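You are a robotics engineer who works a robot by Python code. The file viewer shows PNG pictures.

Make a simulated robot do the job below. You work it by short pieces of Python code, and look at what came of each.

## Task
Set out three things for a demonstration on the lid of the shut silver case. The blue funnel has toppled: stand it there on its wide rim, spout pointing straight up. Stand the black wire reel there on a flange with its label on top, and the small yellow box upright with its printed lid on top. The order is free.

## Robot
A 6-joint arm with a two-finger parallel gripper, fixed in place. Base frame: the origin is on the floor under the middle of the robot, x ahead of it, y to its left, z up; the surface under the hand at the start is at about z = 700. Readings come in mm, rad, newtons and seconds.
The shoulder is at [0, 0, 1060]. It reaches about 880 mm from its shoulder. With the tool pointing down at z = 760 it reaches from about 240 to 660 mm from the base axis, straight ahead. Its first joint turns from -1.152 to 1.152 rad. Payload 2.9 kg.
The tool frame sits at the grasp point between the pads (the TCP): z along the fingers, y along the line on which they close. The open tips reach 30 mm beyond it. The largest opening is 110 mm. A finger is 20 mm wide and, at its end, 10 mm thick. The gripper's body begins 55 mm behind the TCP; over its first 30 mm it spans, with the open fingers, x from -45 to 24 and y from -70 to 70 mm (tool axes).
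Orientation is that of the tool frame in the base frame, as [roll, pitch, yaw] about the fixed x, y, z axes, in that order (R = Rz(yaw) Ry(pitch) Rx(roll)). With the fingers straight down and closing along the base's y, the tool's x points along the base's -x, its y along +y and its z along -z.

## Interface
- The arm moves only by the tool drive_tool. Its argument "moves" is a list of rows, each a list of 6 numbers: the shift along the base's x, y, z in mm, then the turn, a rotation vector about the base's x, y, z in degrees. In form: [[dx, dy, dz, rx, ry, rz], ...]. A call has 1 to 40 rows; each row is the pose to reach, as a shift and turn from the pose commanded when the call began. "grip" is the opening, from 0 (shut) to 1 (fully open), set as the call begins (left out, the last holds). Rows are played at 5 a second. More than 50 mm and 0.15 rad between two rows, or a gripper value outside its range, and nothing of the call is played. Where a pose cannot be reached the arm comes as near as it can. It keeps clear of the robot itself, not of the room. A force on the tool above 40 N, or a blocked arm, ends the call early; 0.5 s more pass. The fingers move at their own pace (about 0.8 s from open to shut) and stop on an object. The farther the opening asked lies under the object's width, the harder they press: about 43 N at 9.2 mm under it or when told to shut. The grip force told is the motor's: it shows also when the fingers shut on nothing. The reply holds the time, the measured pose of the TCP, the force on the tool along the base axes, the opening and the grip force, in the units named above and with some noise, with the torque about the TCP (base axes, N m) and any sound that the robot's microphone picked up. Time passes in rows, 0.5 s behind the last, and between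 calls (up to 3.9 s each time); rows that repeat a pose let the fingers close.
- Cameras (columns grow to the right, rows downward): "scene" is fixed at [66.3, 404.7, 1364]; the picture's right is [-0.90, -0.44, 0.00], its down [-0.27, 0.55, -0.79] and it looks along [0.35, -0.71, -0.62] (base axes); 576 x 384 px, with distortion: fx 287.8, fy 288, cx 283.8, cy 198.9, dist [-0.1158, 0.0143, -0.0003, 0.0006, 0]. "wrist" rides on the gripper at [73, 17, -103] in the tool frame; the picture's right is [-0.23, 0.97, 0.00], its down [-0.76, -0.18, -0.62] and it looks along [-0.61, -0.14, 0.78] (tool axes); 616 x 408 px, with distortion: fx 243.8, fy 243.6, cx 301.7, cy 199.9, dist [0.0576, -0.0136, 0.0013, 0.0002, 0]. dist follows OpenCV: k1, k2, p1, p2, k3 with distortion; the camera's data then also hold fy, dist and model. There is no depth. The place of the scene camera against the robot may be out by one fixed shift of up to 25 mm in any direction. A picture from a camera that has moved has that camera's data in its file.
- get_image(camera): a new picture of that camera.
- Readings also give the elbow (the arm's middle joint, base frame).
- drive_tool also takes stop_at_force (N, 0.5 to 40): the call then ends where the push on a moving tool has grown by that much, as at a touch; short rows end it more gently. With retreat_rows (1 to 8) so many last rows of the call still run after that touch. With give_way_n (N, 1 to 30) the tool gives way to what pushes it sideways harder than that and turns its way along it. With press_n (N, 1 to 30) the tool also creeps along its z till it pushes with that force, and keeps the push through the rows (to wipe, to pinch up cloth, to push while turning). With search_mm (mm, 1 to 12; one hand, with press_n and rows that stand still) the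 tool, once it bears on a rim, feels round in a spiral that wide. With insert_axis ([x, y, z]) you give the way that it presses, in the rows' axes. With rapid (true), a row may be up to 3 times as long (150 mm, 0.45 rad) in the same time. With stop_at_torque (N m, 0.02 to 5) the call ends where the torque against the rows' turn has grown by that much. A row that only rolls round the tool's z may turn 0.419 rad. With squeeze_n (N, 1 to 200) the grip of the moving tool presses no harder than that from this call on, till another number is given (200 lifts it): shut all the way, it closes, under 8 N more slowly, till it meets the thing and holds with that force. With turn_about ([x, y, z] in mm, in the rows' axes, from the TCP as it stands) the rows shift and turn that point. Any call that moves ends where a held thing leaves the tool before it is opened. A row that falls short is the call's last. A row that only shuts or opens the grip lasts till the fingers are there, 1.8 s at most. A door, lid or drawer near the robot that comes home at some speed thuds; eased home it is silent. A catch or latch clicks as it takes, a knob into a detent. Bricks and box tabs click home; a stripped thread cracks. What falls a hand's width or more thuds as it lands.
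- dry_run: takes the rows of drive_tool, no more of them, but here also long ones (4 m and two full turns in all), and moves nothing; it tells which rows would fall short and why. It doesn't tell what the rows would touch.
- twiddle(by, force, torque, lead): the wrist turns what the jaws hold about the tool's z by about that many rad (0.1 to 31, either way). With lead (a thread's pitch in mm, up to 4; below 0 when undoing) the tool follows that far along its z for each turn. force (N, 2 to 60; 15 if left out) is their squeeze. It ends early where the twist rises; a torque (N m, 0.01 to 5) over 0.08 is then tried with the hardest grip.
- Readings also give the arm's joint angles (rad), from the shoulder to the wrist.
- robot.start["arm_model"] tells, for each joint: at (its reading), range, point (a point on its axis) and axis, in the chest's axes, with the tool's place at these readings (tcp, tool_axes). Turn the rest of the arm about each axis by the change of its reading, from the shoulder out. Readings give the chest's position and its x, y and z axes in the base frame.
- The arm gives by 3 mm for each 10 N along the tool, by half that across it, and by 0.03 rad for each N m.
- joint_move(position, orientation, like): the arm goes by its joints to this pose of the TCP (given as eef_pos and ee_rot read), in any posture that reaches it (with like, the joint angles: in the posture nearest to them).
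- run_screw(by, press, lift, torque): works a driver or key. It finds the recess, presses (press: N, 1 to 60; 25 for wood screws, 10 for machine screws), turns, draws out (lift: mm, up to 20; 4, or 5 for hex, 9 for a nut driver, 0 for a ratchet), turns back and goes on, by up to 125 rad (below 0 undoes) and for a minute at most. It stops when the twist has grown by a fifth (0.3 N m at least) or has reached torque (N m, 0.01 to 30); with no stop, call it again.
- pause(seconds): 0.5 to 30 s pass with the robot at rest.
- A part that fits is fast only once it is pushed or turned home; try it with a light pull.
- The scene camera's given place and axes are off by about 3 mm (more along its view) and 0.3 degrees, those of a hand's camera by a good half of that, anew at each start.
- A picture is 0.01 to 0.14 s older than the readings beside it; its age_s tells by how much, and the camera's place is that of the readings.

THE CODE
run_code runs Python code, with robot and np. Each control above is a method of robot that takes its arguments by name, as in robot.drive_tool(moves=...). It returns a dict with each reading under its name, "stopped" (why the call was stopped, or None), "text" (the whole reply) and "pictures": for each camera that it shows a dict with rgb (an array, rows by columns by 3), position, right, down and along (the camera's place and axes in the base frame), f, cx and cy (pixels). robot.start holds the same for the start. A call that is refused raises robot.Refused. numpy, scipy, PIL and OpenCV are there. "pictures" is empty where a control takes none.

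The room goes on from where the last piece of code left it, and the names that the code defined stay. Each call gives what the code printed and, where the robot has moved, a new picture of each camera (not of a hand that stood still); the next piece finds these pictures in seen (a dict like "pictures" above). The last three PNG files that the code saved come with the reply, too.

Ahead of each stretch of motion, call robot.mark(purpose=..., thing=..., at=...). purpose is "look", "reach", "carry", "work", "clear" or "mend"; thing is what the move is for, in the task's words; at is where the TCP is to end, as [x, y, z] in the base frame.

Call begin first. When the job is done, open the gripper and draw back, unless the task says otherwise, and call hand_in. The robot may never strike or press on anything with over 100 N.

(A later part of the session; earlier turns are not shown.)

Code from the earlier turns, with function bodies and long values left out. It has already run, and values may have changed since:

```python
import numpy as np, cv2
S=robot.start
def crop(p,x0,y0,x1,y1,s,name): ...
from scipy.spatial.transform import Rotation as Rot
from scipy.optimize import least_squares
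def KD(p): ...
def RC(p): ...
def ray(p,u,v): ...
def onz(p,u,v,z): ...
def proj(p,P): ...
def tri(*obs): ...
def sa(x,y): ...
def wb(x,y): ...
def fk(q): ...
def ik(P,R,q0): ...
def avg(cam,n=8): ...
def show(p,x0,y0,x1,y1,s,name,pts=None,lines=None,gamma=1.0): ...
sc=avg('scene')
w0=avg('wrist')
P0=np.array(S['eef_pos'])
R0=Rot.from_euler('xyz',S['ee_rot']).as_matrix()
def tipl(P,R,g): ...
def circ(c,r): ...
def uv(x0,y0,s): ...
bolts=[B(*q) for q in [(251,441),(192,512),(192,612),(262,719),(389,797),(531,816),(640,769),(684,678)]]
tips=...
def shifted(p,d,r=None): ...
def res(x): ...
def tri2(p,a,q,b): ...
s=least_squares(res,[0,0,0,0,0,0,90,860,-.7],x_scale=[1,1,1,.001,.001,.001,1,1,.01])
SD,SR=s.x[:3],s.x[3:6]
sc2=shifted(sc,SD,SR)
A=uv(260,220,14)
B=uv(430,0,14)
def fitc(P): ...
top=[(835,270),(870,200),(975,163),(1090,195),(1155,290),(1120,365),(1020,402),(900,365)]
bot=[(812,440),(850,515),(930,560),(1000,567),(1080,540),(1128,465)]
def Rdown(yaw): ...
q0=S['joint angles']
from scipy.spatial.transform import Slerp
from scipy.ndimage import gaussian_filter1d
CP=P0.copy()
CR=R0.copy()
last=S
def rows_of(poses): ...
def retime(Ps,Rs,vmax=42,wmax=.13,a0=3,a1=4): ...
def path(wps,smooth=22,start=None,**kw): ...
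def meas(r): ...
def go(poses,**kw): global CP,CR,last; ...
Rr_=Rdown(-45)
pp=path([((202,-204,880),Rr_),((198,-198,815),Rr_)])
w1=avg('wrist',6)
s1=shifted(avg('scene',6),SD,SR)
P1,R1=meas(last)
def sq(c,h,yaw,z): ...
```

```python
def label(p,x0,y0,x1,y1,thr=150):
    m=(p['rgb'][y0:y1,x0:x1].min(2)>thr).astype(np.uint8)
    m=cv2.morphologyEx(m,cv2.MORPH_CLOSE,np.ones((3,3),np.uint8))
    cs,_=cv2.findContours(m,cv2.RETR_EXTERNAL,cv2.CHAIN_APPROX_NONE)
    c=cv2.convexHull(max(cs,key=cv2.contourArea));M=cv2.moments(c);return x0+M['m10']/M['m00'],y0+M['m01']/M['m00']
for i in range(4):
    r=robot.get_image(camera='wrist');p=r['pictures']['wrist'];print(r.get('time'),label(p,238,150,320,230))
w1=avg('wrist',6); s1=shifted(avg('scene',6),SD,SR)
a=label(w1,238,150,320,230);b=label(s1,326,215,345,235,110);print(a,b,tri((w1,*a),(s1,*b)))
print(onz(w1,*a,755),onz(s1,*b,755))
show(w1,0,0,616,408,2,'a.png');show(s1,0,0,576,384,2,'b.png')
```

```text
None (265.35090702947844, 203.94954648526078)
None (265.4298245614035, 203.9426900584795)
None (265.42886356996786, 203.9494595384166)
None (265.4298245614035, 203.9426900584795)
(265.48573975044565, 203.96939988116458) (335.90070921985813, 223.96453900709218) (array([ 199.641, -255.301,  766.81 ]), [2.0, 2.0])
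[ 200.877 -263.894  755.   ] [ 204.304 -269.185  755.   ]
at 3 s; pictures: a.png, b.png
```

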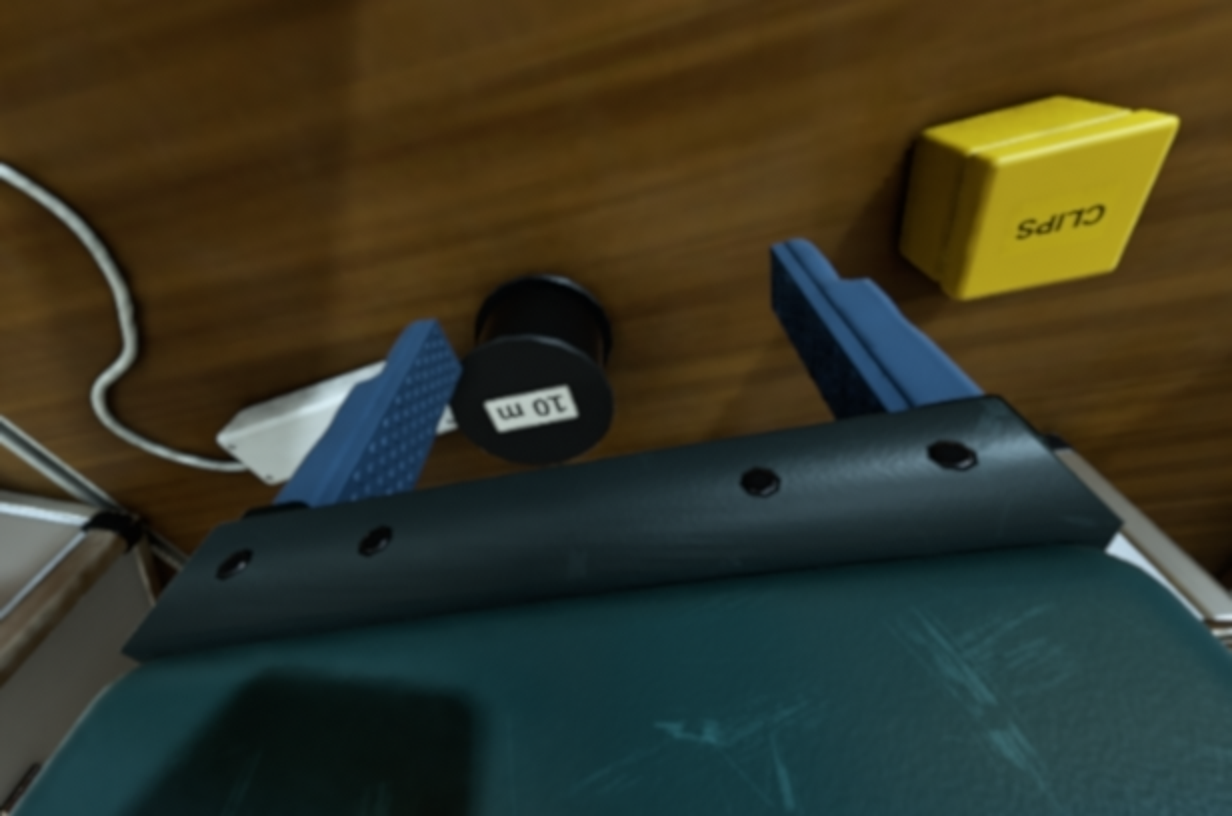

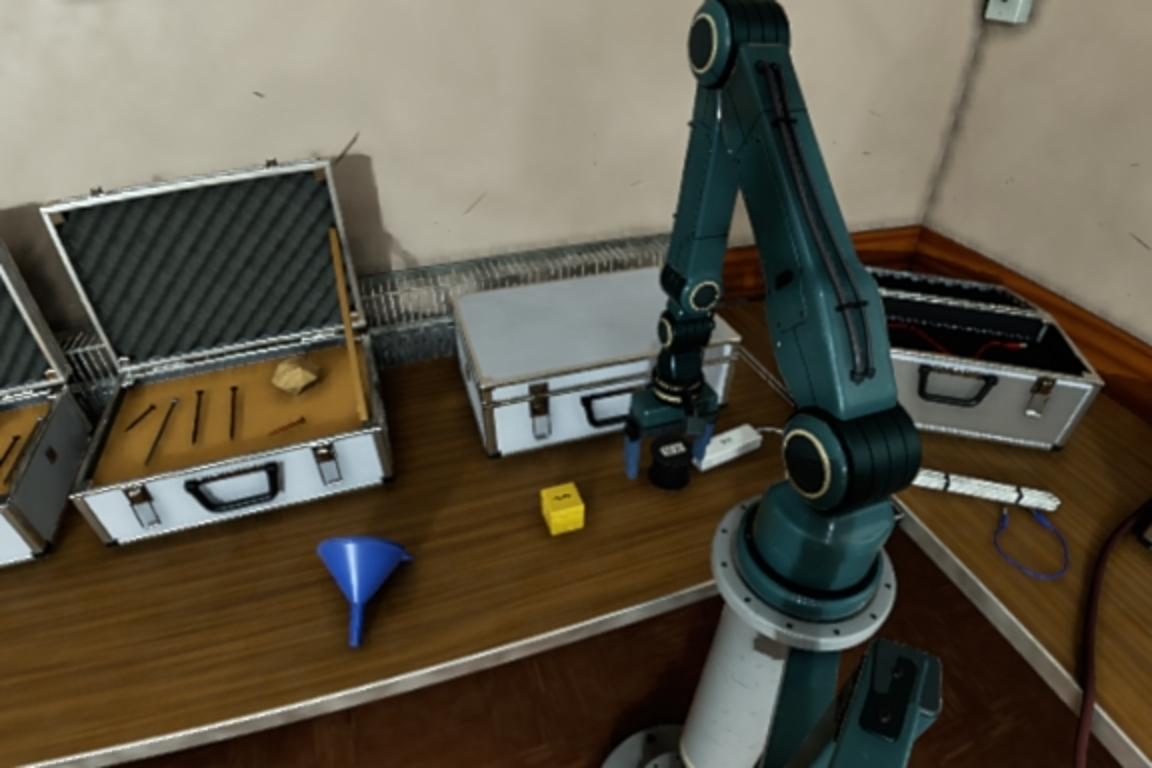

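```python
show(w1,205,125,325,245,9,'a.png',gamma=.55)
show(w1,440,35,600,160,8,'b.png',gamma=.8)
show(w1,370,105,450,185,10,'c.png',gamma=.6)
print(w1['position'],(w1['position']-P1)@R1,(w0['position']-P0)@R0, RC(w1).T@R1, RC(w0).T@R0)
```

```text
[ 156.5 -134.1  917.4] [  74.529   17.865 -102.28 ] [  74.307   17.108 -103.61 ] [[-0.226  0.974  0.002]
 [-0.762 -0.176 -0.624]
 [-0.607 -0.143  0.782]] [[-0.225  0.974 -0.001]
 [-0.761 -0.177 -0.624]
 [-0.608 -0.14   0.782]]
at 3 s; pictures: a.png, b.png, c.png
```

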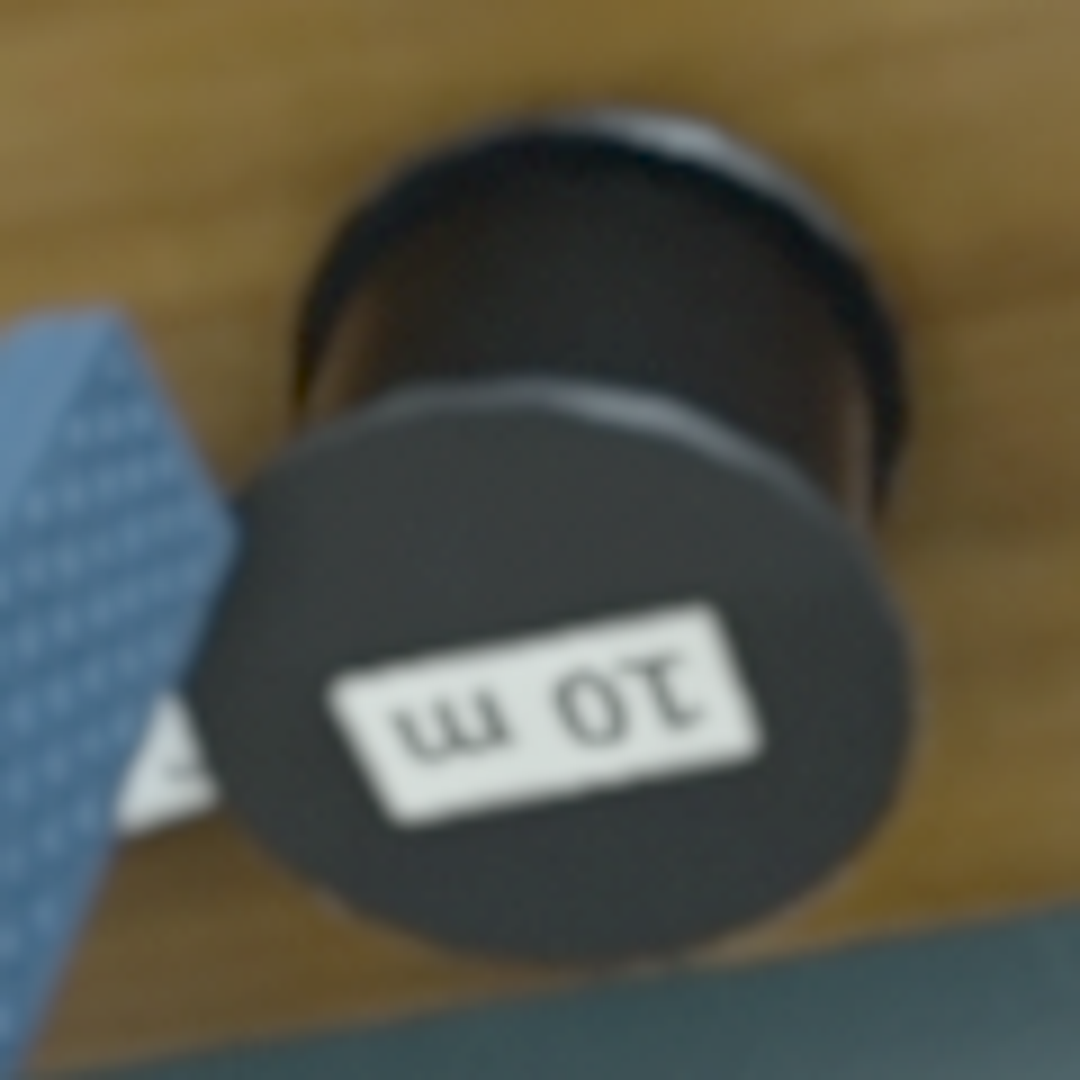

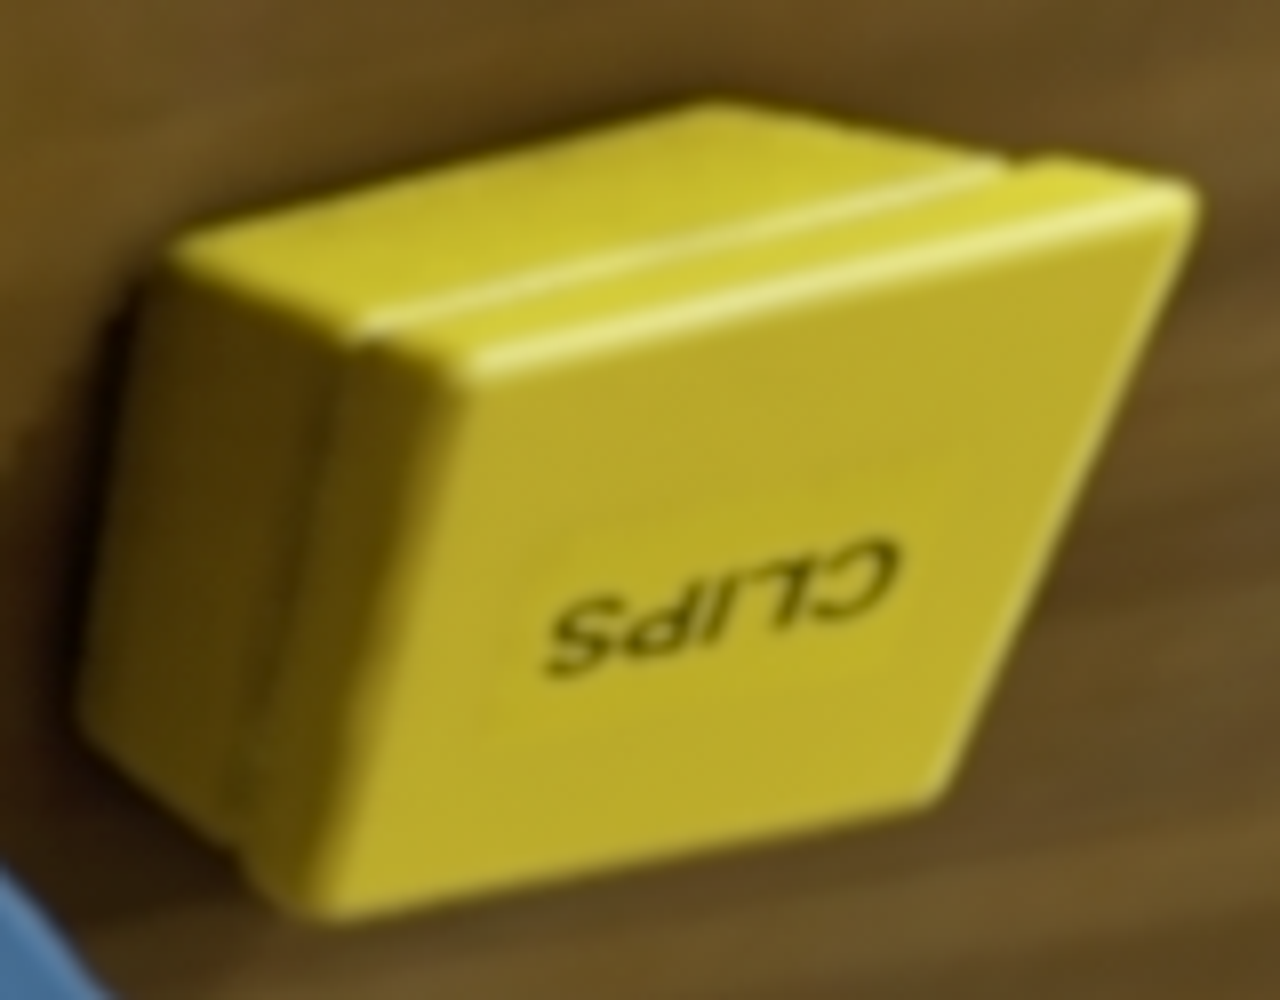

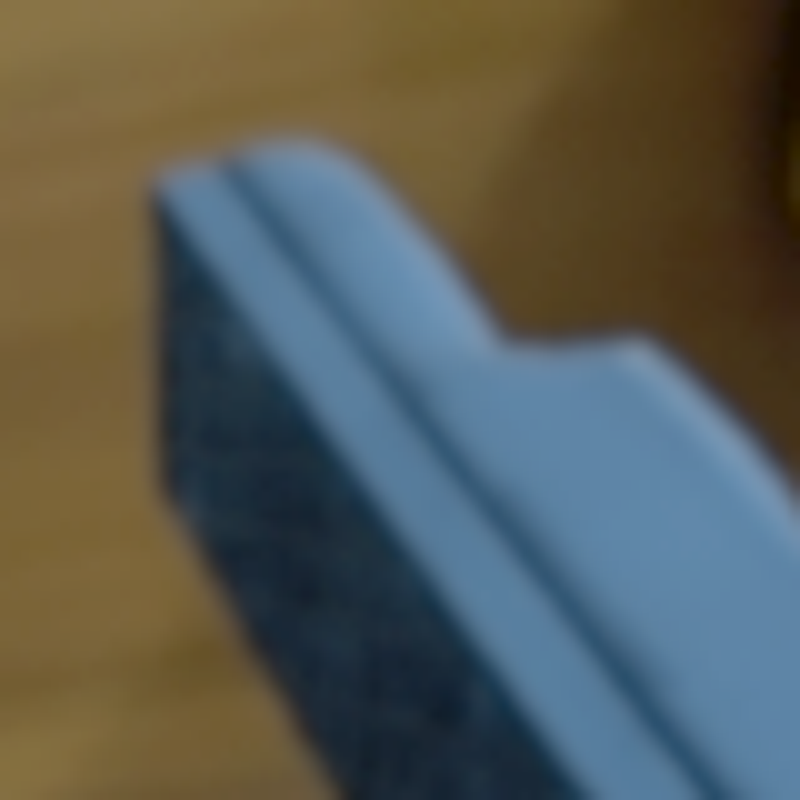

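```python
Aa=uv(205,125,9);Ab=uv(440,35,8);Ac=uv(370,105,10);As=uv(260,220,14);Aw=uv(430,0,14);At=uv(295,190,12)
s1raw=avg('scene',6)
CAMT=np.array([74.4,17.4,-103.0]); CAMR=RC(dict(right=[-.2255,.974,0],down=[-.7615,-.1765,-.624],along=[-.6075,-.1415,.782]))
def wcor(p,x):
    M=RC(p); return shifted(p,M@x[:3],M@x[3:6])
wt=dict(w1);wt.update(position=CAMT,right=CAMR[:,0],down=CAMR[:,1],along=CAMR[:,2])
ft=[((10,49.4,30),Ac(150,180)),((-10,49.4,30),Ac(160,490)),((10,-49.4,30),Aa(120,308)),((-10,-49.4,30),Aa(240,530))]
rtop=[Aa(*q) for q in [(260,480),(400,412),(520,400),(680,432),(830,525),(915,700),(860,870),(730,945),(590,965),(420,940),(260,845),(195,730)]]
rbot=[Aa(*q) for q in [(297,350),(350,210),(470,130),(600,108),(720,130),(850,240),(908,400)]]
def cres(p,us,c,z,r):
    P=np.array([onz(p,*u,z) for u in us]);return (np.hypot(P[:,0]-c[0],P[:,1]-c[1])-r)*p['f']/np.linalg.norm(P-p['position'],axis=1)
def res2(x):
    p=shifted(sc,x[:3],x[3:6]); W=x[9:15]; a0=wcor(w0,W);a1=wcor(w1,W);at=wcor(wt,W); r=[]
    for i,b in enumerate(bolts):
        a=x[8]+i*np.pi/6
        r+=list((proj(p,[x[6]*np.cos(a),x[6]*np.sin(a),x[7]])[0]-b)/.3)
    for P,u in tips: r+=list((proj(p,P)[0]-u)/.6)
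    r+=list((proj(p,P1+R1@[10,54.4,30])[0]-At(262,598))/.6)
    for P,u in ft: r+=list((proj(at,P)[0]-u)/1.)
    zt=x[15];bx=x[16:21]
    T=sq(bx[:2],bx[2],bx[3],zt+bx[4]);Bt=sq(bx[:2],bx[2],bx[3],zt)
    # corner order: 0 near-left(+y), 1 far-left(+x), 2 far-right, 3 near-right
    for cam,P,u,sg in [(p,T[1],As(145,355),.6),(p,T[2],As(372,292),.6),(p,T[3],As(452,450),.6),(p,T[0],As(220,508),.6),(p,Bt[0],As(228,672),.6),(p,Bt[3],As(445,612),.6),
        (a0,T[1],Aw(582,615),.8),(a0,T[2],Aw(312,335),.8),(a0,T[0],Aw(1008,140),.8),
        (a1,T[0],Ab(1205,188),1.5),(a1,T[1],Ab(938,803),1.5),(a1,T[2],Ab(312,925),1.5),(a1,T[3],Ab(462,372),1.5),(a1,Bt[0],Ab(712,98),2),(a1,Bt[3],Ab(165,248),2),(a1,Bt[2],Ab(75,722),2)]:
        r+=list((proj(cam,P)[0]-u)/sg)
    c=x[21:23];rr=x[23];h=x[24];c0=x[25:27]
    r+=list(cres(a1,rtop,c,zt+h,rr)/1)+list(cres(a1,rbot,c,zt+.5,rr)/1)
    r+=list(cres(p,[As(*a) for a in top],c0,zt+h-1,rr)/.6)+list(cres(p,[As(*a) for a in bot],c0,zt+1,rr)/.6)
    r+=list((proj(p,[*c,zt+h])[0]-At(497,417))/.5)+list((proj(p,[*c0,zt+h])[0]-As(996,268))/.5)
    r+=list(x[:3]/15)+list(x[3:6]/np.radians(.25))+list(W[:3]/2)+list(W[3:]/np.radians(.2))+[(zt-700)/4]
    return np.array(r)
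x0=np.r_[s.x,np.zeros(6),700,317.5,-105,25,45.5,50,200,-258,35,60,198,-198]
s2=least_squares(res2,x0,x_scale='jac');X=s2.x
sd=np.sqrt(np.diag(np.linalg.inv(s2.jac.T@s2.jac)))
print(X[:3],np.degrees(X[3:6]),'\nW',X[9:12],np.degrees(X[12:15]),'\n',X[15:],'\n',sd[15:]);print(s2.fun)
SD,SR,W=X[:3],X[3:6],X[9:15]
```

```text
[-4.68   1.49  13.334] [-0.128  0.166  0.027] 
W [0.286 3.463 2.567] [ 0.013  0.022 -0.106] 
 [ 697.867  318.769 -106.379   24.582   45.293   48.955  203.312 -266.194   34.696   58.24   197.698 -198.153] 
 [1.69  0.996 0.575 0.236 0.538 1.22  0.635 1.343 0.407 0.934 0.988 1.543]
[-0.36  -0.553 -0.053 -0.254  0.569  0.375  0.416  0.158 -0.419  0.051 -0.341  0.021 -0.043  0.249 -0.01  -0.248 -0.173 -0.492 -0.218  0.152 -0.181
 -0.19   0.244  0.12   0.395 -1.27  -0.413 -0.259 -0.959  0.553  0.618 -0.825  0.515  0.759  0.797 -0.583 -0.231  0.389 -0.233  1.023  0.411  1.229
 -0.116 -0.124  0.024 -0.074  0.018 -1.242 -0.198  0.078 -0.876 -0.204  0.655  0.473  0.162  0.487  0.625  0.297 -0.142  0.046  1.194  0.199 -0.966
  0.176 -0.087  0.447  0.226 -0.033 -0.284 -0.539 -0.365 -0.102  1.192  0.322 -0.499 -0.156  0.211 -0.682  0.661  0.418  0.115  0.473  0.995 -0.357
 -0.115 -0.101 -0.592 -0.3   -0.474 -0.415  0.078  1.045  0.201  0.147 -0.437 -0.585 -0.641 -0.592  0.375  0.03   0.239  0.074  0.494 -0.312  0.099
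  0.889 -0.511  0.664  0.108  0.143  1.731  1.283  0.064  0.109 -0.528 -0.533]
at 3 s; pictures: none, as the robot has not moved
```

```python
robot.mark(purpose='reach',thing='black wire reel',at=[203,-266,764])
pp=path([((203.5,-265.5,808),Rr_),((203.5,-265.5,764),Rr_)],smooth=10,vmax=28,a0=2,a1=3)
print([p[0] for p in pp])
r=go(pp)
w=wcor(r['pictures']['wrist'],W) if 'wrist' in r['pictures'] else wcor(avg('wrist',1),W)
show(w,150,60,470,280,3,'a.png',lines=[circ((203.3,-266.2,756),35)],gamma=.7)
```

```text
[array([ 198.628, -205.704,  814.201]), array([ 200.152, -224.414,  812.261]), array([ 201.945, -246.414,  809.878]), array([ 203.394, -264.199,  799.428]), array([ 203.499, -265.493,  780.281]), array([ 203.5 , -265.5 ,  768.44]), array([ 203.5, -265.5,  764. ])]
time: 5.1
eef_pos: [202.6, -265.2, 763.9]
ee_rot: [3.139, -0.001, 2.358]
contact_force: [0.9, 0.7, -0.6]
moment: [-0.03, 0.01, -0.01]
finger_gap: 98.8
finger_force: 0.1
joint angles: [0.92, 0.866, 0.0, 2.257, -0.002, 0.021, -0.138]
elbow: [182.5, -237.0, 1277.3]
joints allow a turn about the tool's z of: [3.142, -2.793]
chest position: [-0.1, 0.7, 1058.7]
chest axes: [[1.0, 0.0, 0.0], [0.0, 1.0, 0.0], [0.0, 0.0, 1.0]]
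cmd [ 203.5 -265.5  764. ] stopped None
at 5 s; pictures: scene, wrist, a.png
```

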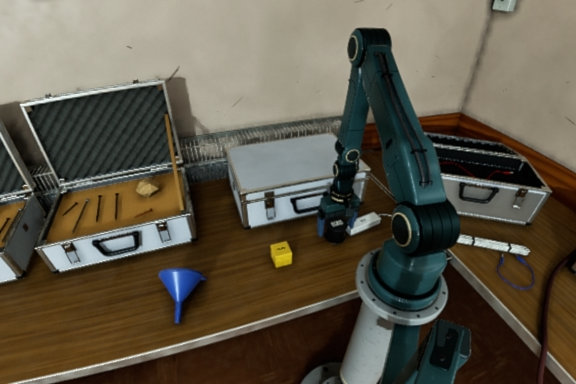

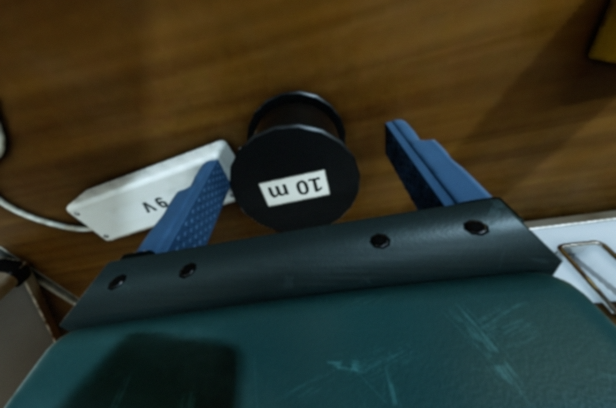

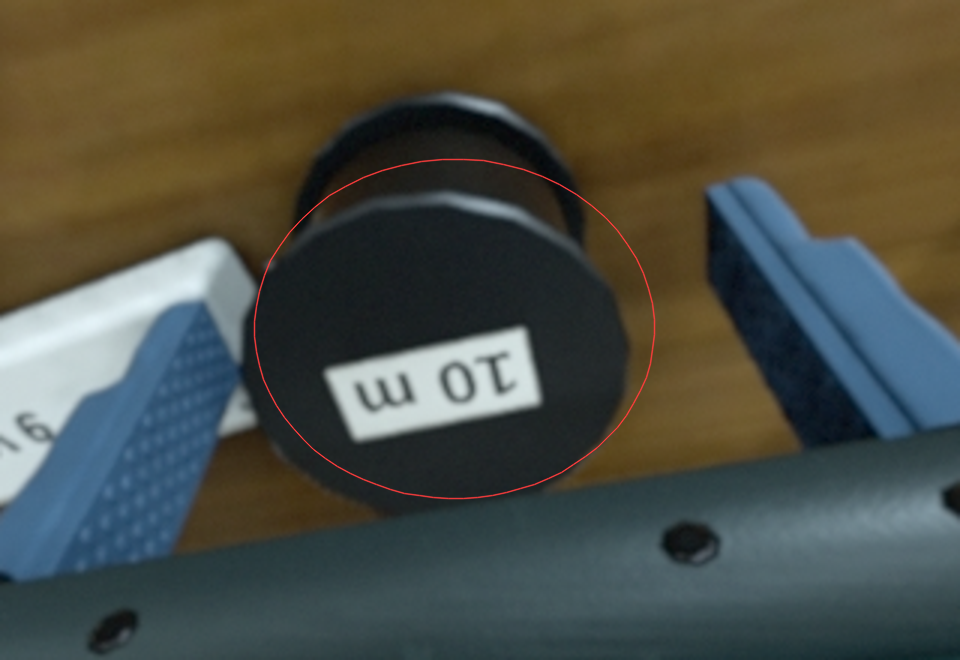

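```python
w2=wcor(avg('wrist',5),W); s2p=shifted(avg('scene',4),SD,SR)
print(label(w,245,150,345,225),label(w2,245,150,345,225))
Aq=uv(150,60,3)
t=[Aq(*q) for q in [(243,340),(270,270),(330,220),(440,205),(550,232),(610,295),(630,360),(600,445),(545,490),(380,510),(290,465),(250,400)]]
b=[Aq(*q) for q in [(294,225),(315,160),(375,108),(445,91),(520,115),(570,175),(585,225)]]
for z in (752,756,760): print(z,fitc([onz(w,*u,z) for u in t]),fitc([onz(w,*u,z-58) for u in b]))
show(w2,150,60,470,280,3,'a.png',gamma=.7)
show(s2p,300,190,390,270,10,'b.png',gamma=.7)
```

```text
(295.31268237934904, 187.83860830527496) (295.3081099423142, 187.83361610677525)
752 [ 205.046 -275.694   36.169] [ 204.467 -274.814   35.972]
756 [ 203.636 -273.193   34.892] [ 203.548 -273.181   35.132]
760 [ 202.226 -270.692   33.614] [ 202.629 -271.547   34.292]
at 5 s; pictures: a.png, b.png
```

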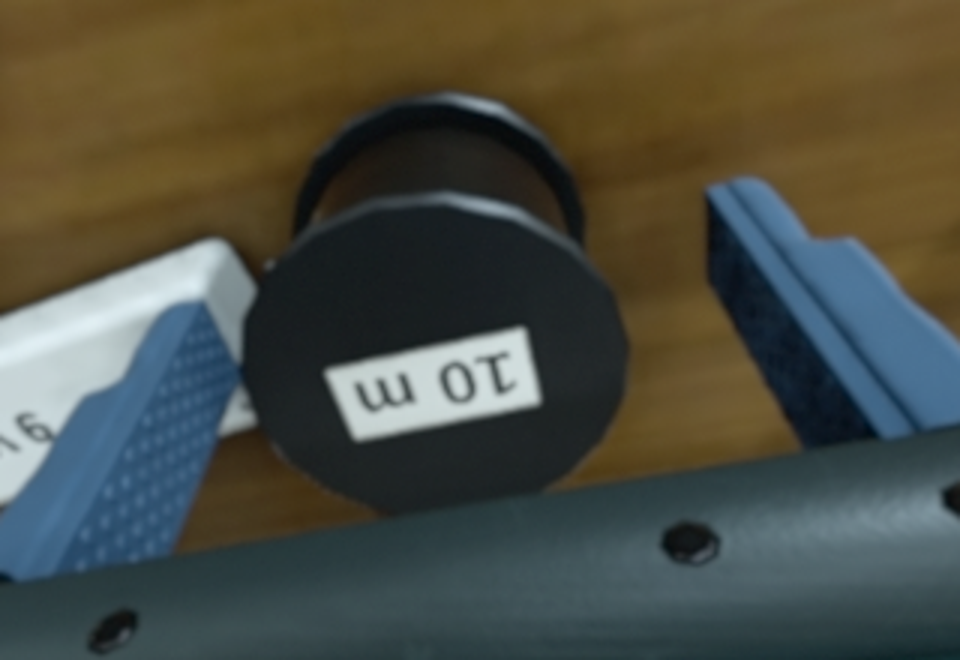

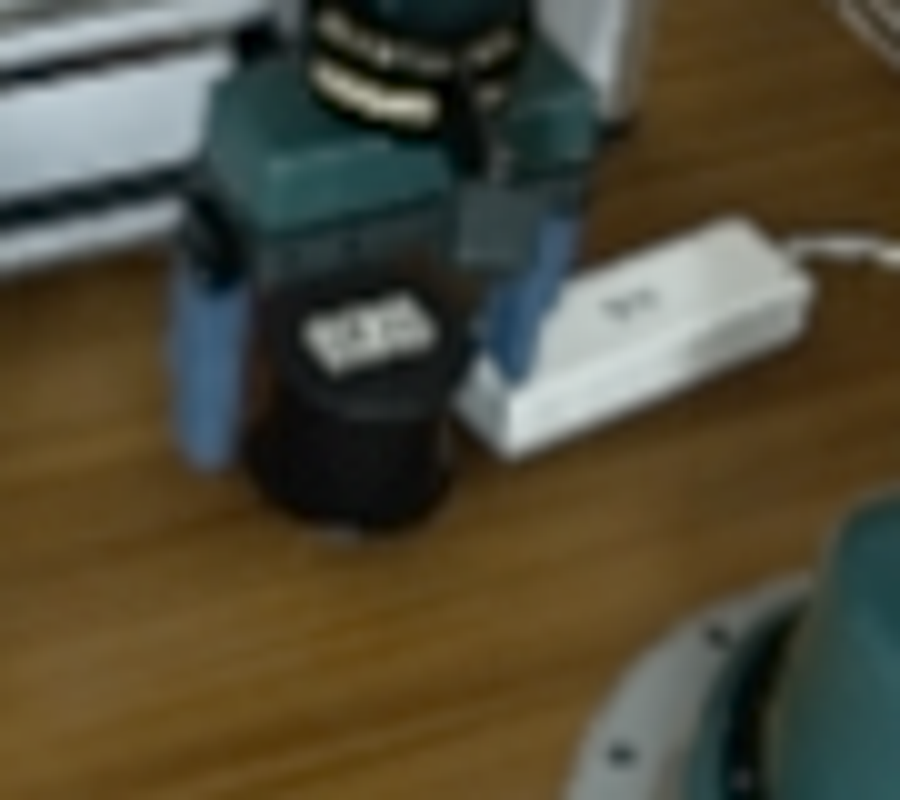

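```python
robot.mark(purpose='reach',thing='black wire reel',at=[204,-273,764])
T=(np.array([204,-273.,764]),Rr_)
r=go([T]*4,grip=0,squeeze_n=22)
```

```text
time: 6.4
eef_pos: [203.6, -272.7, 763.4]
ee_rot: [3.139, -0.001, 2.358]
contact_force: [0.6, -0.4, -0.1]
mean force: [-0.02, -0.25, 0.16]
moment: [-0.05, 0.01, 0.01]
finger_gap: 73.2
finger_force: 0.0
joint angles: [0.93, 0.864, 0.0, 2.236, -0.002, 0.042, -0.148]
elbow: [177.1, -237.3, 1275.5]
joints allow a turn about the tool's z of: [3.142, -2.793]
chest position: [-0.1, 0.7, 1058.7]
chest axes: [[1.0, 0.0, 0.0], [0.0, 1.0, 0.0], [0.0, 0.0, 1.0]]
cmd [ 204. -273.  764.] stopped None
at 6 s; pictures: scene, wrist
```

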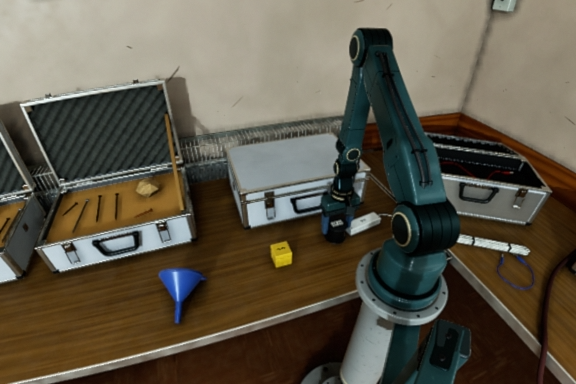

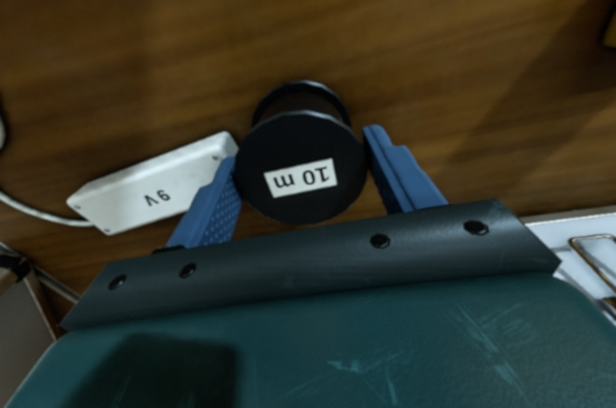

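```python
sc2=shifted(sc,SD,SR);w0c=wcor(w0,W)
print('case corner',tri((sc2,*sa(958,62)),(w0c,*wb(265,318))))
def UV(u,v,z): return np.array([(u+v)/2**.5,(u-v)/2**.5,z])
r=go([(CP,CR)],grip=0,squeeze_n=22)
if r['finger_force']>12 and r['finger_gap']>60:
    tg=UV(-125,565,935)
    robot.mark(purpose='carry',thing='black wire reel',at=[float(tg[0]),float(tg[1]),917])
    pp=path([((206,-272,830),Rr_),((222,-305,962),Rr_),(tg+[0,0,35],Rr_),(tg,Rr_)],smooth=20)
    print([p[0].round() for p in pp])
    r=go(pp)
```

```text
case corner (array([ 376.211, -700.667,  856.437]), [0.9, 0.9])
time: 6.8
eef_pos: [203.6, -272.8, 763.4]
ee_rot: [3.139, -0.001, 2.358]
contact_force: [0.7, -1.0, 0.3]
mean force: [-0.21, -0.11, 0.47]
moment: [0.0, 0.01, -0.01]
finger_gap: 70.9
finger_force: 21.0
joint angles: [0.93, 0.864, 0.0, 2.236, -0.002, 0.042, -0.148]
elbow: [177.1, -237.3, 1275.5]
joints allow a turn about the tool's z of: [3.142, -2.793]
chest position: [-0.1, 0.7, 1058.7]
chest axes: [[1.0, 0.0, 0.0], [0.0, 1.0, 0.0], [0.0, 0.0, 1.0]]
cmd [ 204. -273.  764.] stopped None
[array([ 204., -273.,  773.]), array([ 205., -273.,  795.]), array([ 207., -274.,  830.]), array([ 211., -282.,  868.]), array([ 215., -291.,  905.]), array([ 220., -302.,  942.]), array([ 234., -330.,  962.]), array([ 251., -364.,  965.]), array([ 268., -399.,  966.]), array([ 285., -434.,  968.]), array([ 300., -466.,  968.]), array([ 309., -484.,  956.]), array([ 311., -487.,  941.]), array([ 311., -488.,  935.])]
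time: 10.1
eef_pos: [310.0, -487.2, 936.0]
ee_rot: [3.139, -0.001, 2.358]
contact_force: [0.1, 0.6, -1.7]
moment: [-0.03, 0.04, 0.0]
finger_gap: 70.9
finger_force: 20.3
joint angles: [1.005, 0.86, 0.0, 1.265, -0.002, 1.016, -0.22]
elbow: [161.9, -252.4, 1279.1]
joints allow a turn about the tool's z of: [3.142, -2.793]
chest position: [-0.1, 0.7, 1058.7]
chest axes: [[1.0, 0.0, 0.0], [0.0, 1.0, 0.0], [0.0, 0.0, 1.0]]
cmd [ 311.127 -487.904  935.   ] stopped None
at 10 s; pictures: scene, wrist
```

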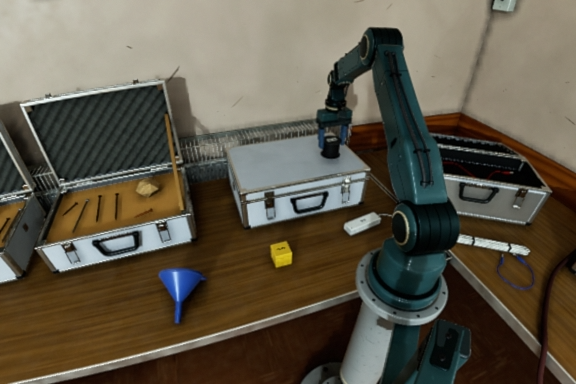

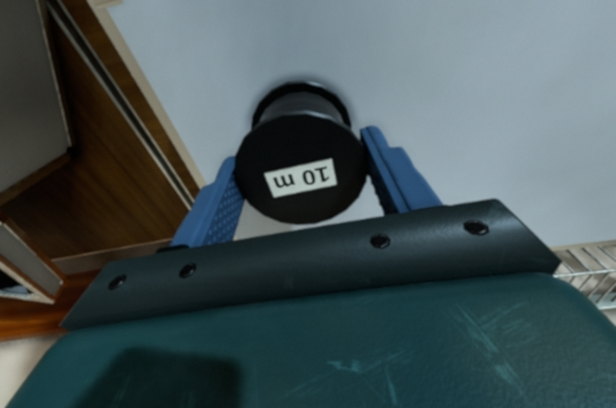

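```python
w3=wcor(avg('wrist',3),W)
pp=[(CP+[0,0,-d],CR) for d in (4,8,11,13.5,15.5,17.5,19.5,21.5,23.5,25.5,27.5)]
r=go(pp,stop_at_force=3)
```

```text
time: 11.9
eef_pos: [310.1, -488.1, 921.0]
ee_rot: [3.139, -0.001, 2.358]
contact_force: [0.1, -0.2, -0.3]
moment: [0.0, 0.01, 0.0]
finger_gap: 70.9
finger_force: 19.6
joint angles: [1.005, 0.88, 0.0, 1.278, -0.002, 0.986, -0.22]
elbow: [161.5, -255.4, 1273.7]
joints allow a turn about the tool's z of: [3.142, -2.793]
chest position: [-0.1, 0.7, 1058.7]
chest axes: [[1.0, 0.0, 0.0], [0.0, 1.0, 0.0], [0.0, 0.0, 1.0]]
stopped in row 7: the force on the tool changed by as much as was asked; the commanded pose now lies on the row's line, as far along as the tool got
cmd [ 310.1 -488.1  921. ] stopped stopped in row 7: the force on the tool changed by as much as was asked; the commanded pose now lies on the row's line, as far along as the tool got
at 12 s; pictures: scene, wrist
```

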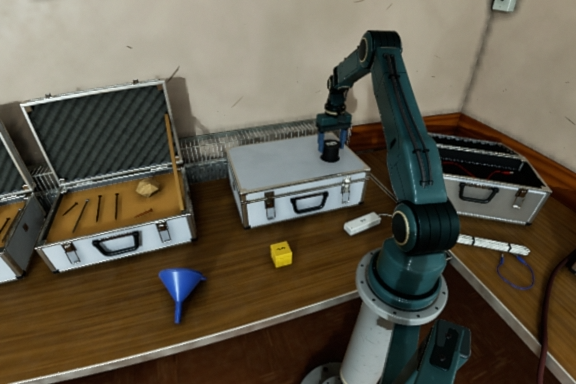

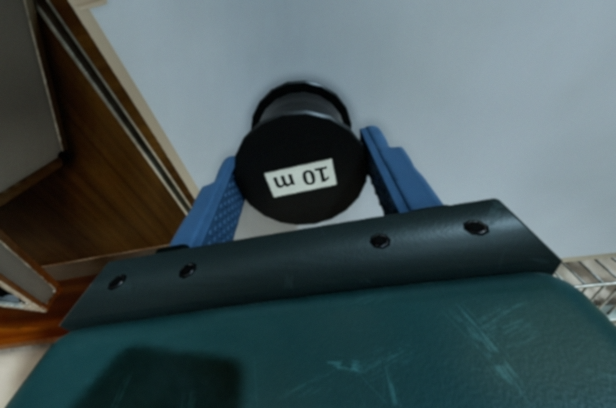

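```python
robot.mark(purpose='clear',thing='black wire reel',at=[310,-488,970])
r=go([(CP,CR)],grip=0.82)
if r['finger_gap']>80:
    Rb=Rdown(-44.7)
    robot.mark(purpose='reach',thing='small yellow box',at=[319,-106,740])
    pp=path([(CP+[0,0,62],CR),((319,-150,950),Rb),((319.3,-106.6,870),Rb)],smooth=16)
    print([p[0].round() for p in pp])
    r=go(pp)
```

```text
time: 12.8
eef_pos: [310.1, -488.1, 921.0]
ee_rot: [3.139, -0.002, 2.358]
contact_force: [-0.7, 0.5, -0.2]
mean force: [-0.14, 0.26, 0.1]
moment: [-0.03, 0.02, 0.01]
finger_gap: 90.0
finger_force: 0.1
joint angles: [1.005, 0.88, 0.0, 1.278, -0.002, 0.986, -0.22]
elbow: [161.5, -255.4, 1273.7]
joints allow a turn about the tool's z of: [3.142, -2.793]
chest position: [-0.1, 0.7, 1058.7]
chest axes: [[1.0, 0.0, 0.0], [0.0, 1.0, 0.0], [0.0, 0.0, 1.0]]
cmd [ 310.1 -488.1  921. ] stopped None
[array([ 310., -488.,  930.]), array([ 310., -488.,  953.]), array([ 311., -470.,  980.]), array([ 312., -430.,  977.]), array([ 313., -390.,  973.]), array([ 314., -349.,  969.]), array([ 315., -309.,  966.]), array([ 316., -269.,  962.]), array([ 317., -229.,  958.]), array([ 318., -188.,  954.]), array([ 319., -150.,  943.]), array([ 319., -130.,  913.]), array([ 319., -117.,  890.]), array([ 319., -109.,  875.]), array([ 319., -107.,  870.])]
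time: 16.1
eef_pos: [319.2, -105.4, 869.6]
ee_rot: [-3.138, 0.002, 2.359]
contact_force: [0.0, -0.2, -0.5]
moment: [0.0, 0.01, 0.03]
finger_gap: 90.0
finger_force: 0.0
joint angles: [0.316, 0.536, 0.0, 2.297, 0.003, 0.309, 0.466]
elbow: [201.8, -67.7, 1359.9]
joints allow a turn about the tool's z of: [2.443, -3.316]
chest position: [-0.1, 0.7, 1058.7]
chest axes: [[1.0, 0.0, 0.0], [0.0, 1.0, 0.0], [0.0, 0.0, 1.0]]
cmd [ 319.3 -106.6  870. ] stopped None
at 16 s; pictures: scene, wrist
```

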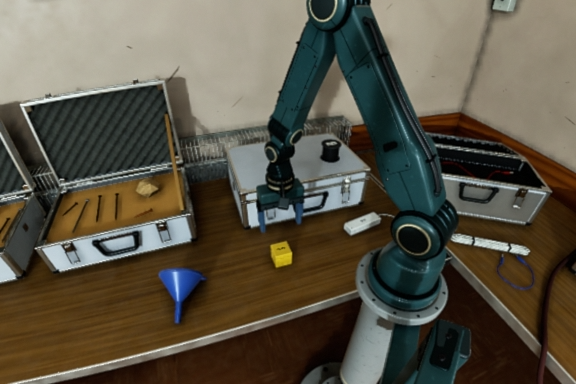

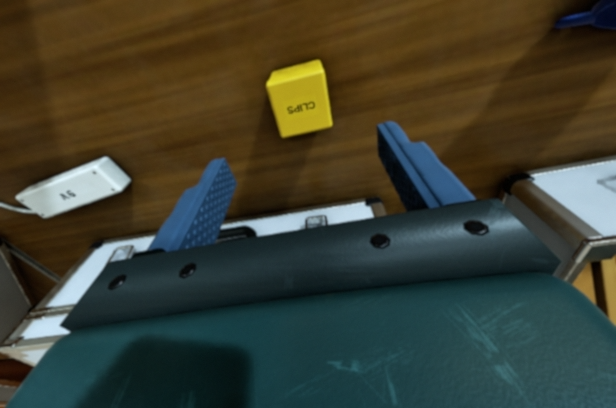

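```python
w4raw=avg('wrist',6);w4=wcor(w4raw,W);s4=shifted(avg('scene',6),SD,SR);P4,R4=meas(last)
show(w4,240,40,360,160,8,'a.png',lines=[sq((318.8,-106.4),24.6,45.3,746.8),sq((318.8,-106.4),24.6,45.3,698)])
show(s4,240,170,320,275,9,'b.png',lines=tipl(P4,R4,90))
```

```text
at 16 s; pictures: a.png, b.png
```

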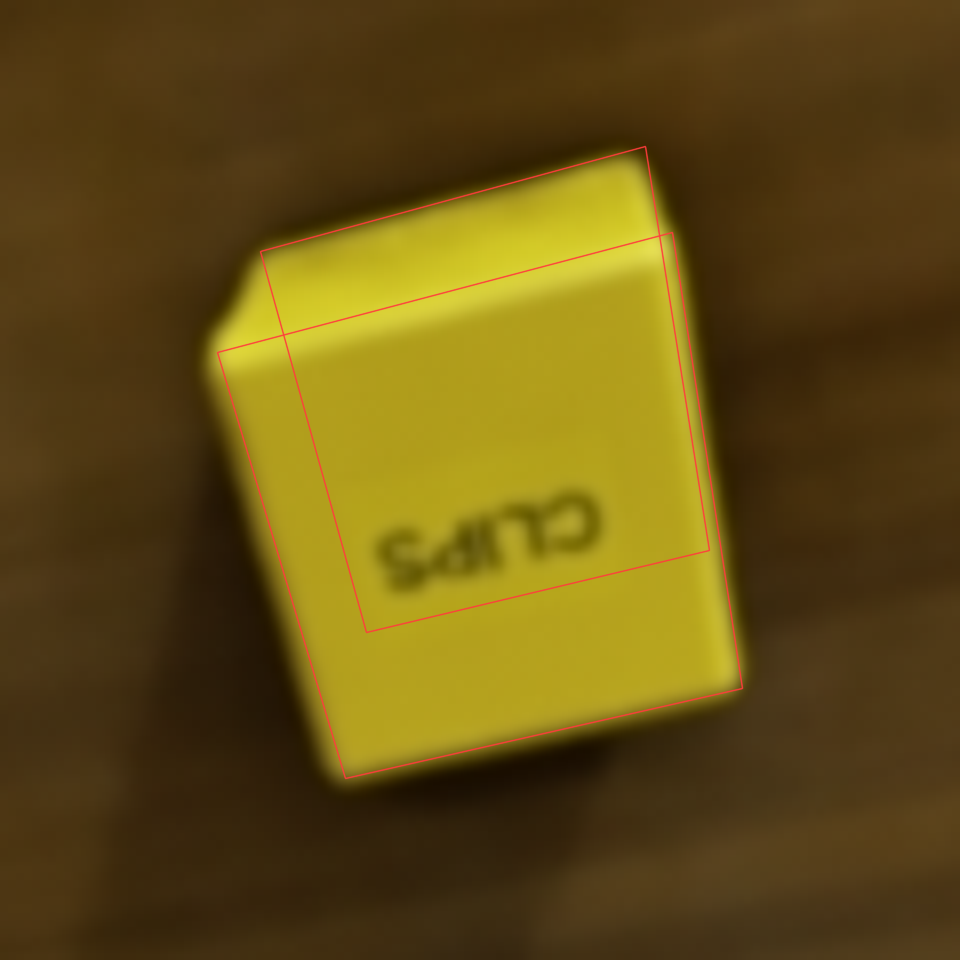

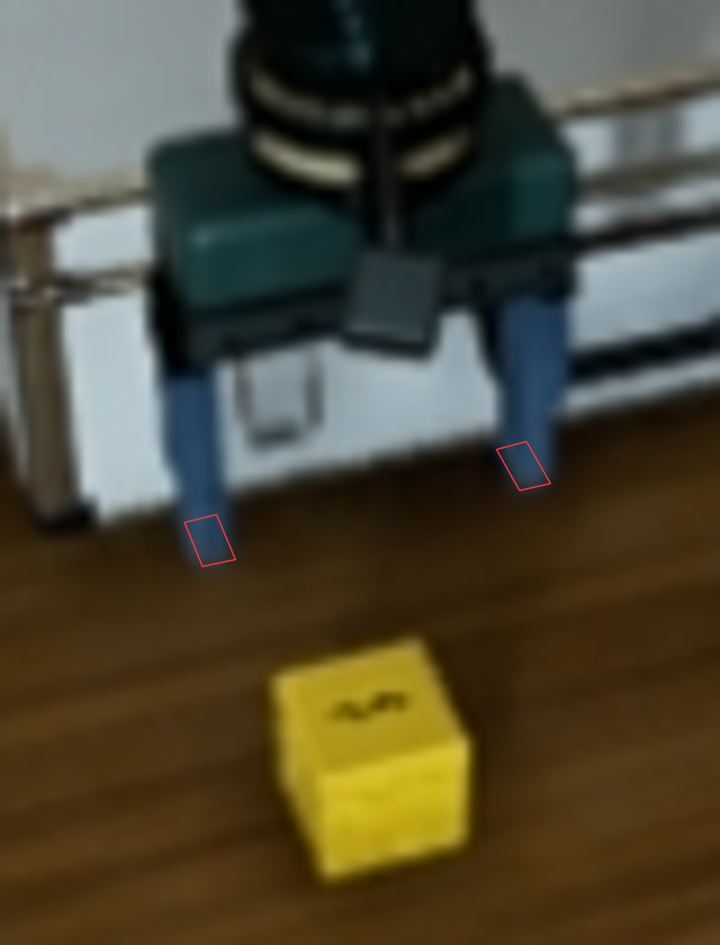

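```python
def yellow(p):
    a=p['rgb'].astype(int);m=((a[...,0]>120)&(a[...,1]>105)&(a[...,2]<a[...,1]*.5)).astype(np.uint8)
    n,l,st,c=cv2.connectedComponentsWithStats(m);i=1+st[1:,4].argmax();return c[i]
robot.mark(purpose='reach',thing='small yellow box',at=[318.5,-107.5,741])
y0=yellow(s4)
r=go(path([((318.5,-107.5,741),Rb)],vmax=34,a0=2),grip=0.7)
y1=yellow(avg('scene',1));print(y0,y1)
if not r['stopped'] and np.linalg.norm(y1-y0)<3:
    r=go([(CP,CR)],grip=0,squeeze_n=16)
```

```text
time: 17.8
eef_pos: [318.2, -106.5, 740.5]
ee_rot: [-3.139, -0.003, 2.36]
contact_force: [-0.2, -0.5, -0.7]
moment: [0.01, 0.01, 0.0]
finger_gap: 77.0
finger_force: 0.0
joint angles: [0.321, 0.935, 0.0, 2.225, 0.002, -0.016, 0.461]
elbow: [295.9, -100.6, 1255.8]
joints allow a turn about the tool's z of: [2.443, -3.316]
chest position: [-0.1, 0.7, 1058.7]
chest axes: [[1.0, 0.0, 0.0], [0.0, 1.0, 0.0], [0.0, 0.0, 1.0]]
cmd [ 318.5 -107.5  741. ] stopped None
[280.944 253.925] [282.345 257.506]
at 18 s; pictures: scene, wrist
```

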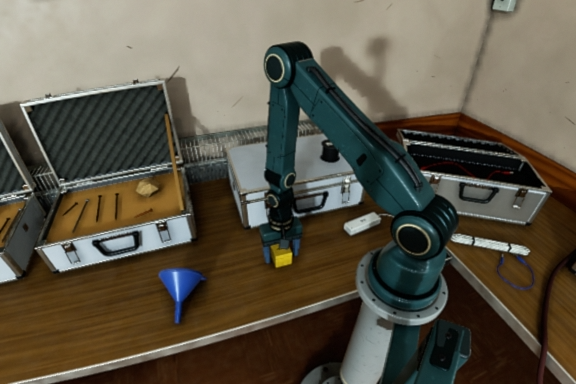

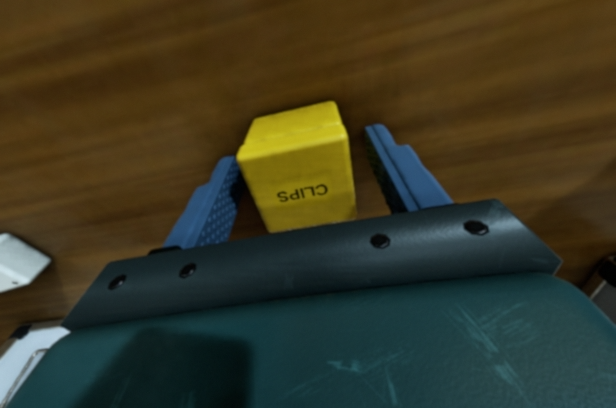

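```python
w5=wcor(avg('wrist',2),W);print(onz(w5,302,193,747))
r=go([(CP,CR)],grip=0,squeeze_n=16)
if r['finger_force']>9 and r['finger_gap']>42:
    tg=UV(0,565,906)
    robot.mark(purpose='carry',thing='small yellow box',at=[float(tg[0]),float(tg[1]),898])
    pp=path([((319,-110,800),Rb),((340,-190,940),Rb),(tg+[0,0,38],Rb),(tg,Rb)],smooth=20)
    print([p[0].round() for p in pp])
    r=go(pp)
    if not r['stopped'] and r['finger_gap']>42:
        r=go([(CP+[0,0,-d],CR) for d in (3,5.5,7.5,9,10.5,12,13.5,15)],stop_at_force=3)
```

```text
[ 320.554 -107.074  747.   ]
time: 20.6
eef_pos: [318.4, -106.5, 740.7]
ee_rot: [-3.139, -0.003, 2.36]
contact_force: [-0.2, 0.1, 0.1]
mean force: [0.21, 0.0, -0.04]
moment: [-0.05, -0.04, -0.03]
finger_gap: 50.6
finger_force: 12.7
joint angles: [0.321, 0.934, 0.0, 2.225, 0.003, -0.016, 0.463]
elbow: [295.9, -100.6, 1255.8]
joints allow a turn about the tool's z of: [2.443, -3.316]
chest position: [-0.1, 0.7, 1058.7]
chest axes: [[1.0, 0.0, 0.0], [0.0, 1.0, 0.0], [0.0, 0.0, 1.0]]
cmd [ 318.5 -107.5  741. ] stopped None
[array([ 319., -108.,  750.]), array([ 319., -109.,  772.]), array([ 321., -116.,  806.]), array([ 325., -133.,  840.]), array([ 330., -152.,  874.]), array([ 335., -171.,  907.]), array([ 342., -197.,  935.]), array([ 352., -233.,  941.]), array([ 363., -271.,  942.]), array([ 374., -308.,  942.]), array([ 384., -345.,  943.]), array([ 394., -379.,  942.]), array([ 399., -397.,  927.]), array([ 399., -399.,  912.]), array([ 400., -400.,  906.])]
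time: 24.1
eef_pos: [399.9, -398.5, 905.6]
ee_rot: [3.141, -0.001, 2.364]
contact_force: [-0.4, 0.5, -0.7]
moment: [0.02, 0.0, -0.03]
finger_gap: 50.2
finger_force: 12.7
joint angles: [0.785, 0.867, 0.0, 1.361, 0.0, 0.913, -0.005]
elbow: [210.3, -208.6, 1272.8]
joints allow a turn about the tool's z of: [2.967, -2.967]
chest position: [-0.1, 0.7, 1058.7]
chest axes: [[1.0, 0.0, 0.0], [0.0, 1.0, 0.0], [0.0, 0.0, 1.0]]
cmd [ 399.515 -399.515  906.   ] stopped None
time: 25.8
eef_pos: [400.1, -397.9, 898.8]
ee_rot: [3.141, -0.003, 2.364]
contact_force: [0.7, -0.7, -0.2]
moment: [0.02, 0.0, 0.01]
finger_gap: 50.2
finger_force: 12.7
joint angles: [0.784, 0.881, 0.0, 1.36, 0.002, 0.902, -0.005]
elbow: [214.5, -213.5, 1271.4]
joints allow a turn about the tool's z of: [2.967, -2.967]
chest position: [-0.1, 0.7, 1058.7]
chest axes: [[1.0, 0.0, 0.0], [0.0, 1.0, 0.0], [0.0, 0.0, 1.0]]
stopped in row 6: the force on the tool changed by as much as was asked; the commanded pose now lies on the row's line, as far along as the tool got
cmd [ 400.1 -397.9  898.8] stopped stopped in row 6: the force on the tool changed by as much as was asked; the commanded pose now lies on the row's line, as far along as the tool got
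at 26 s; pictures: scene, wrist
```

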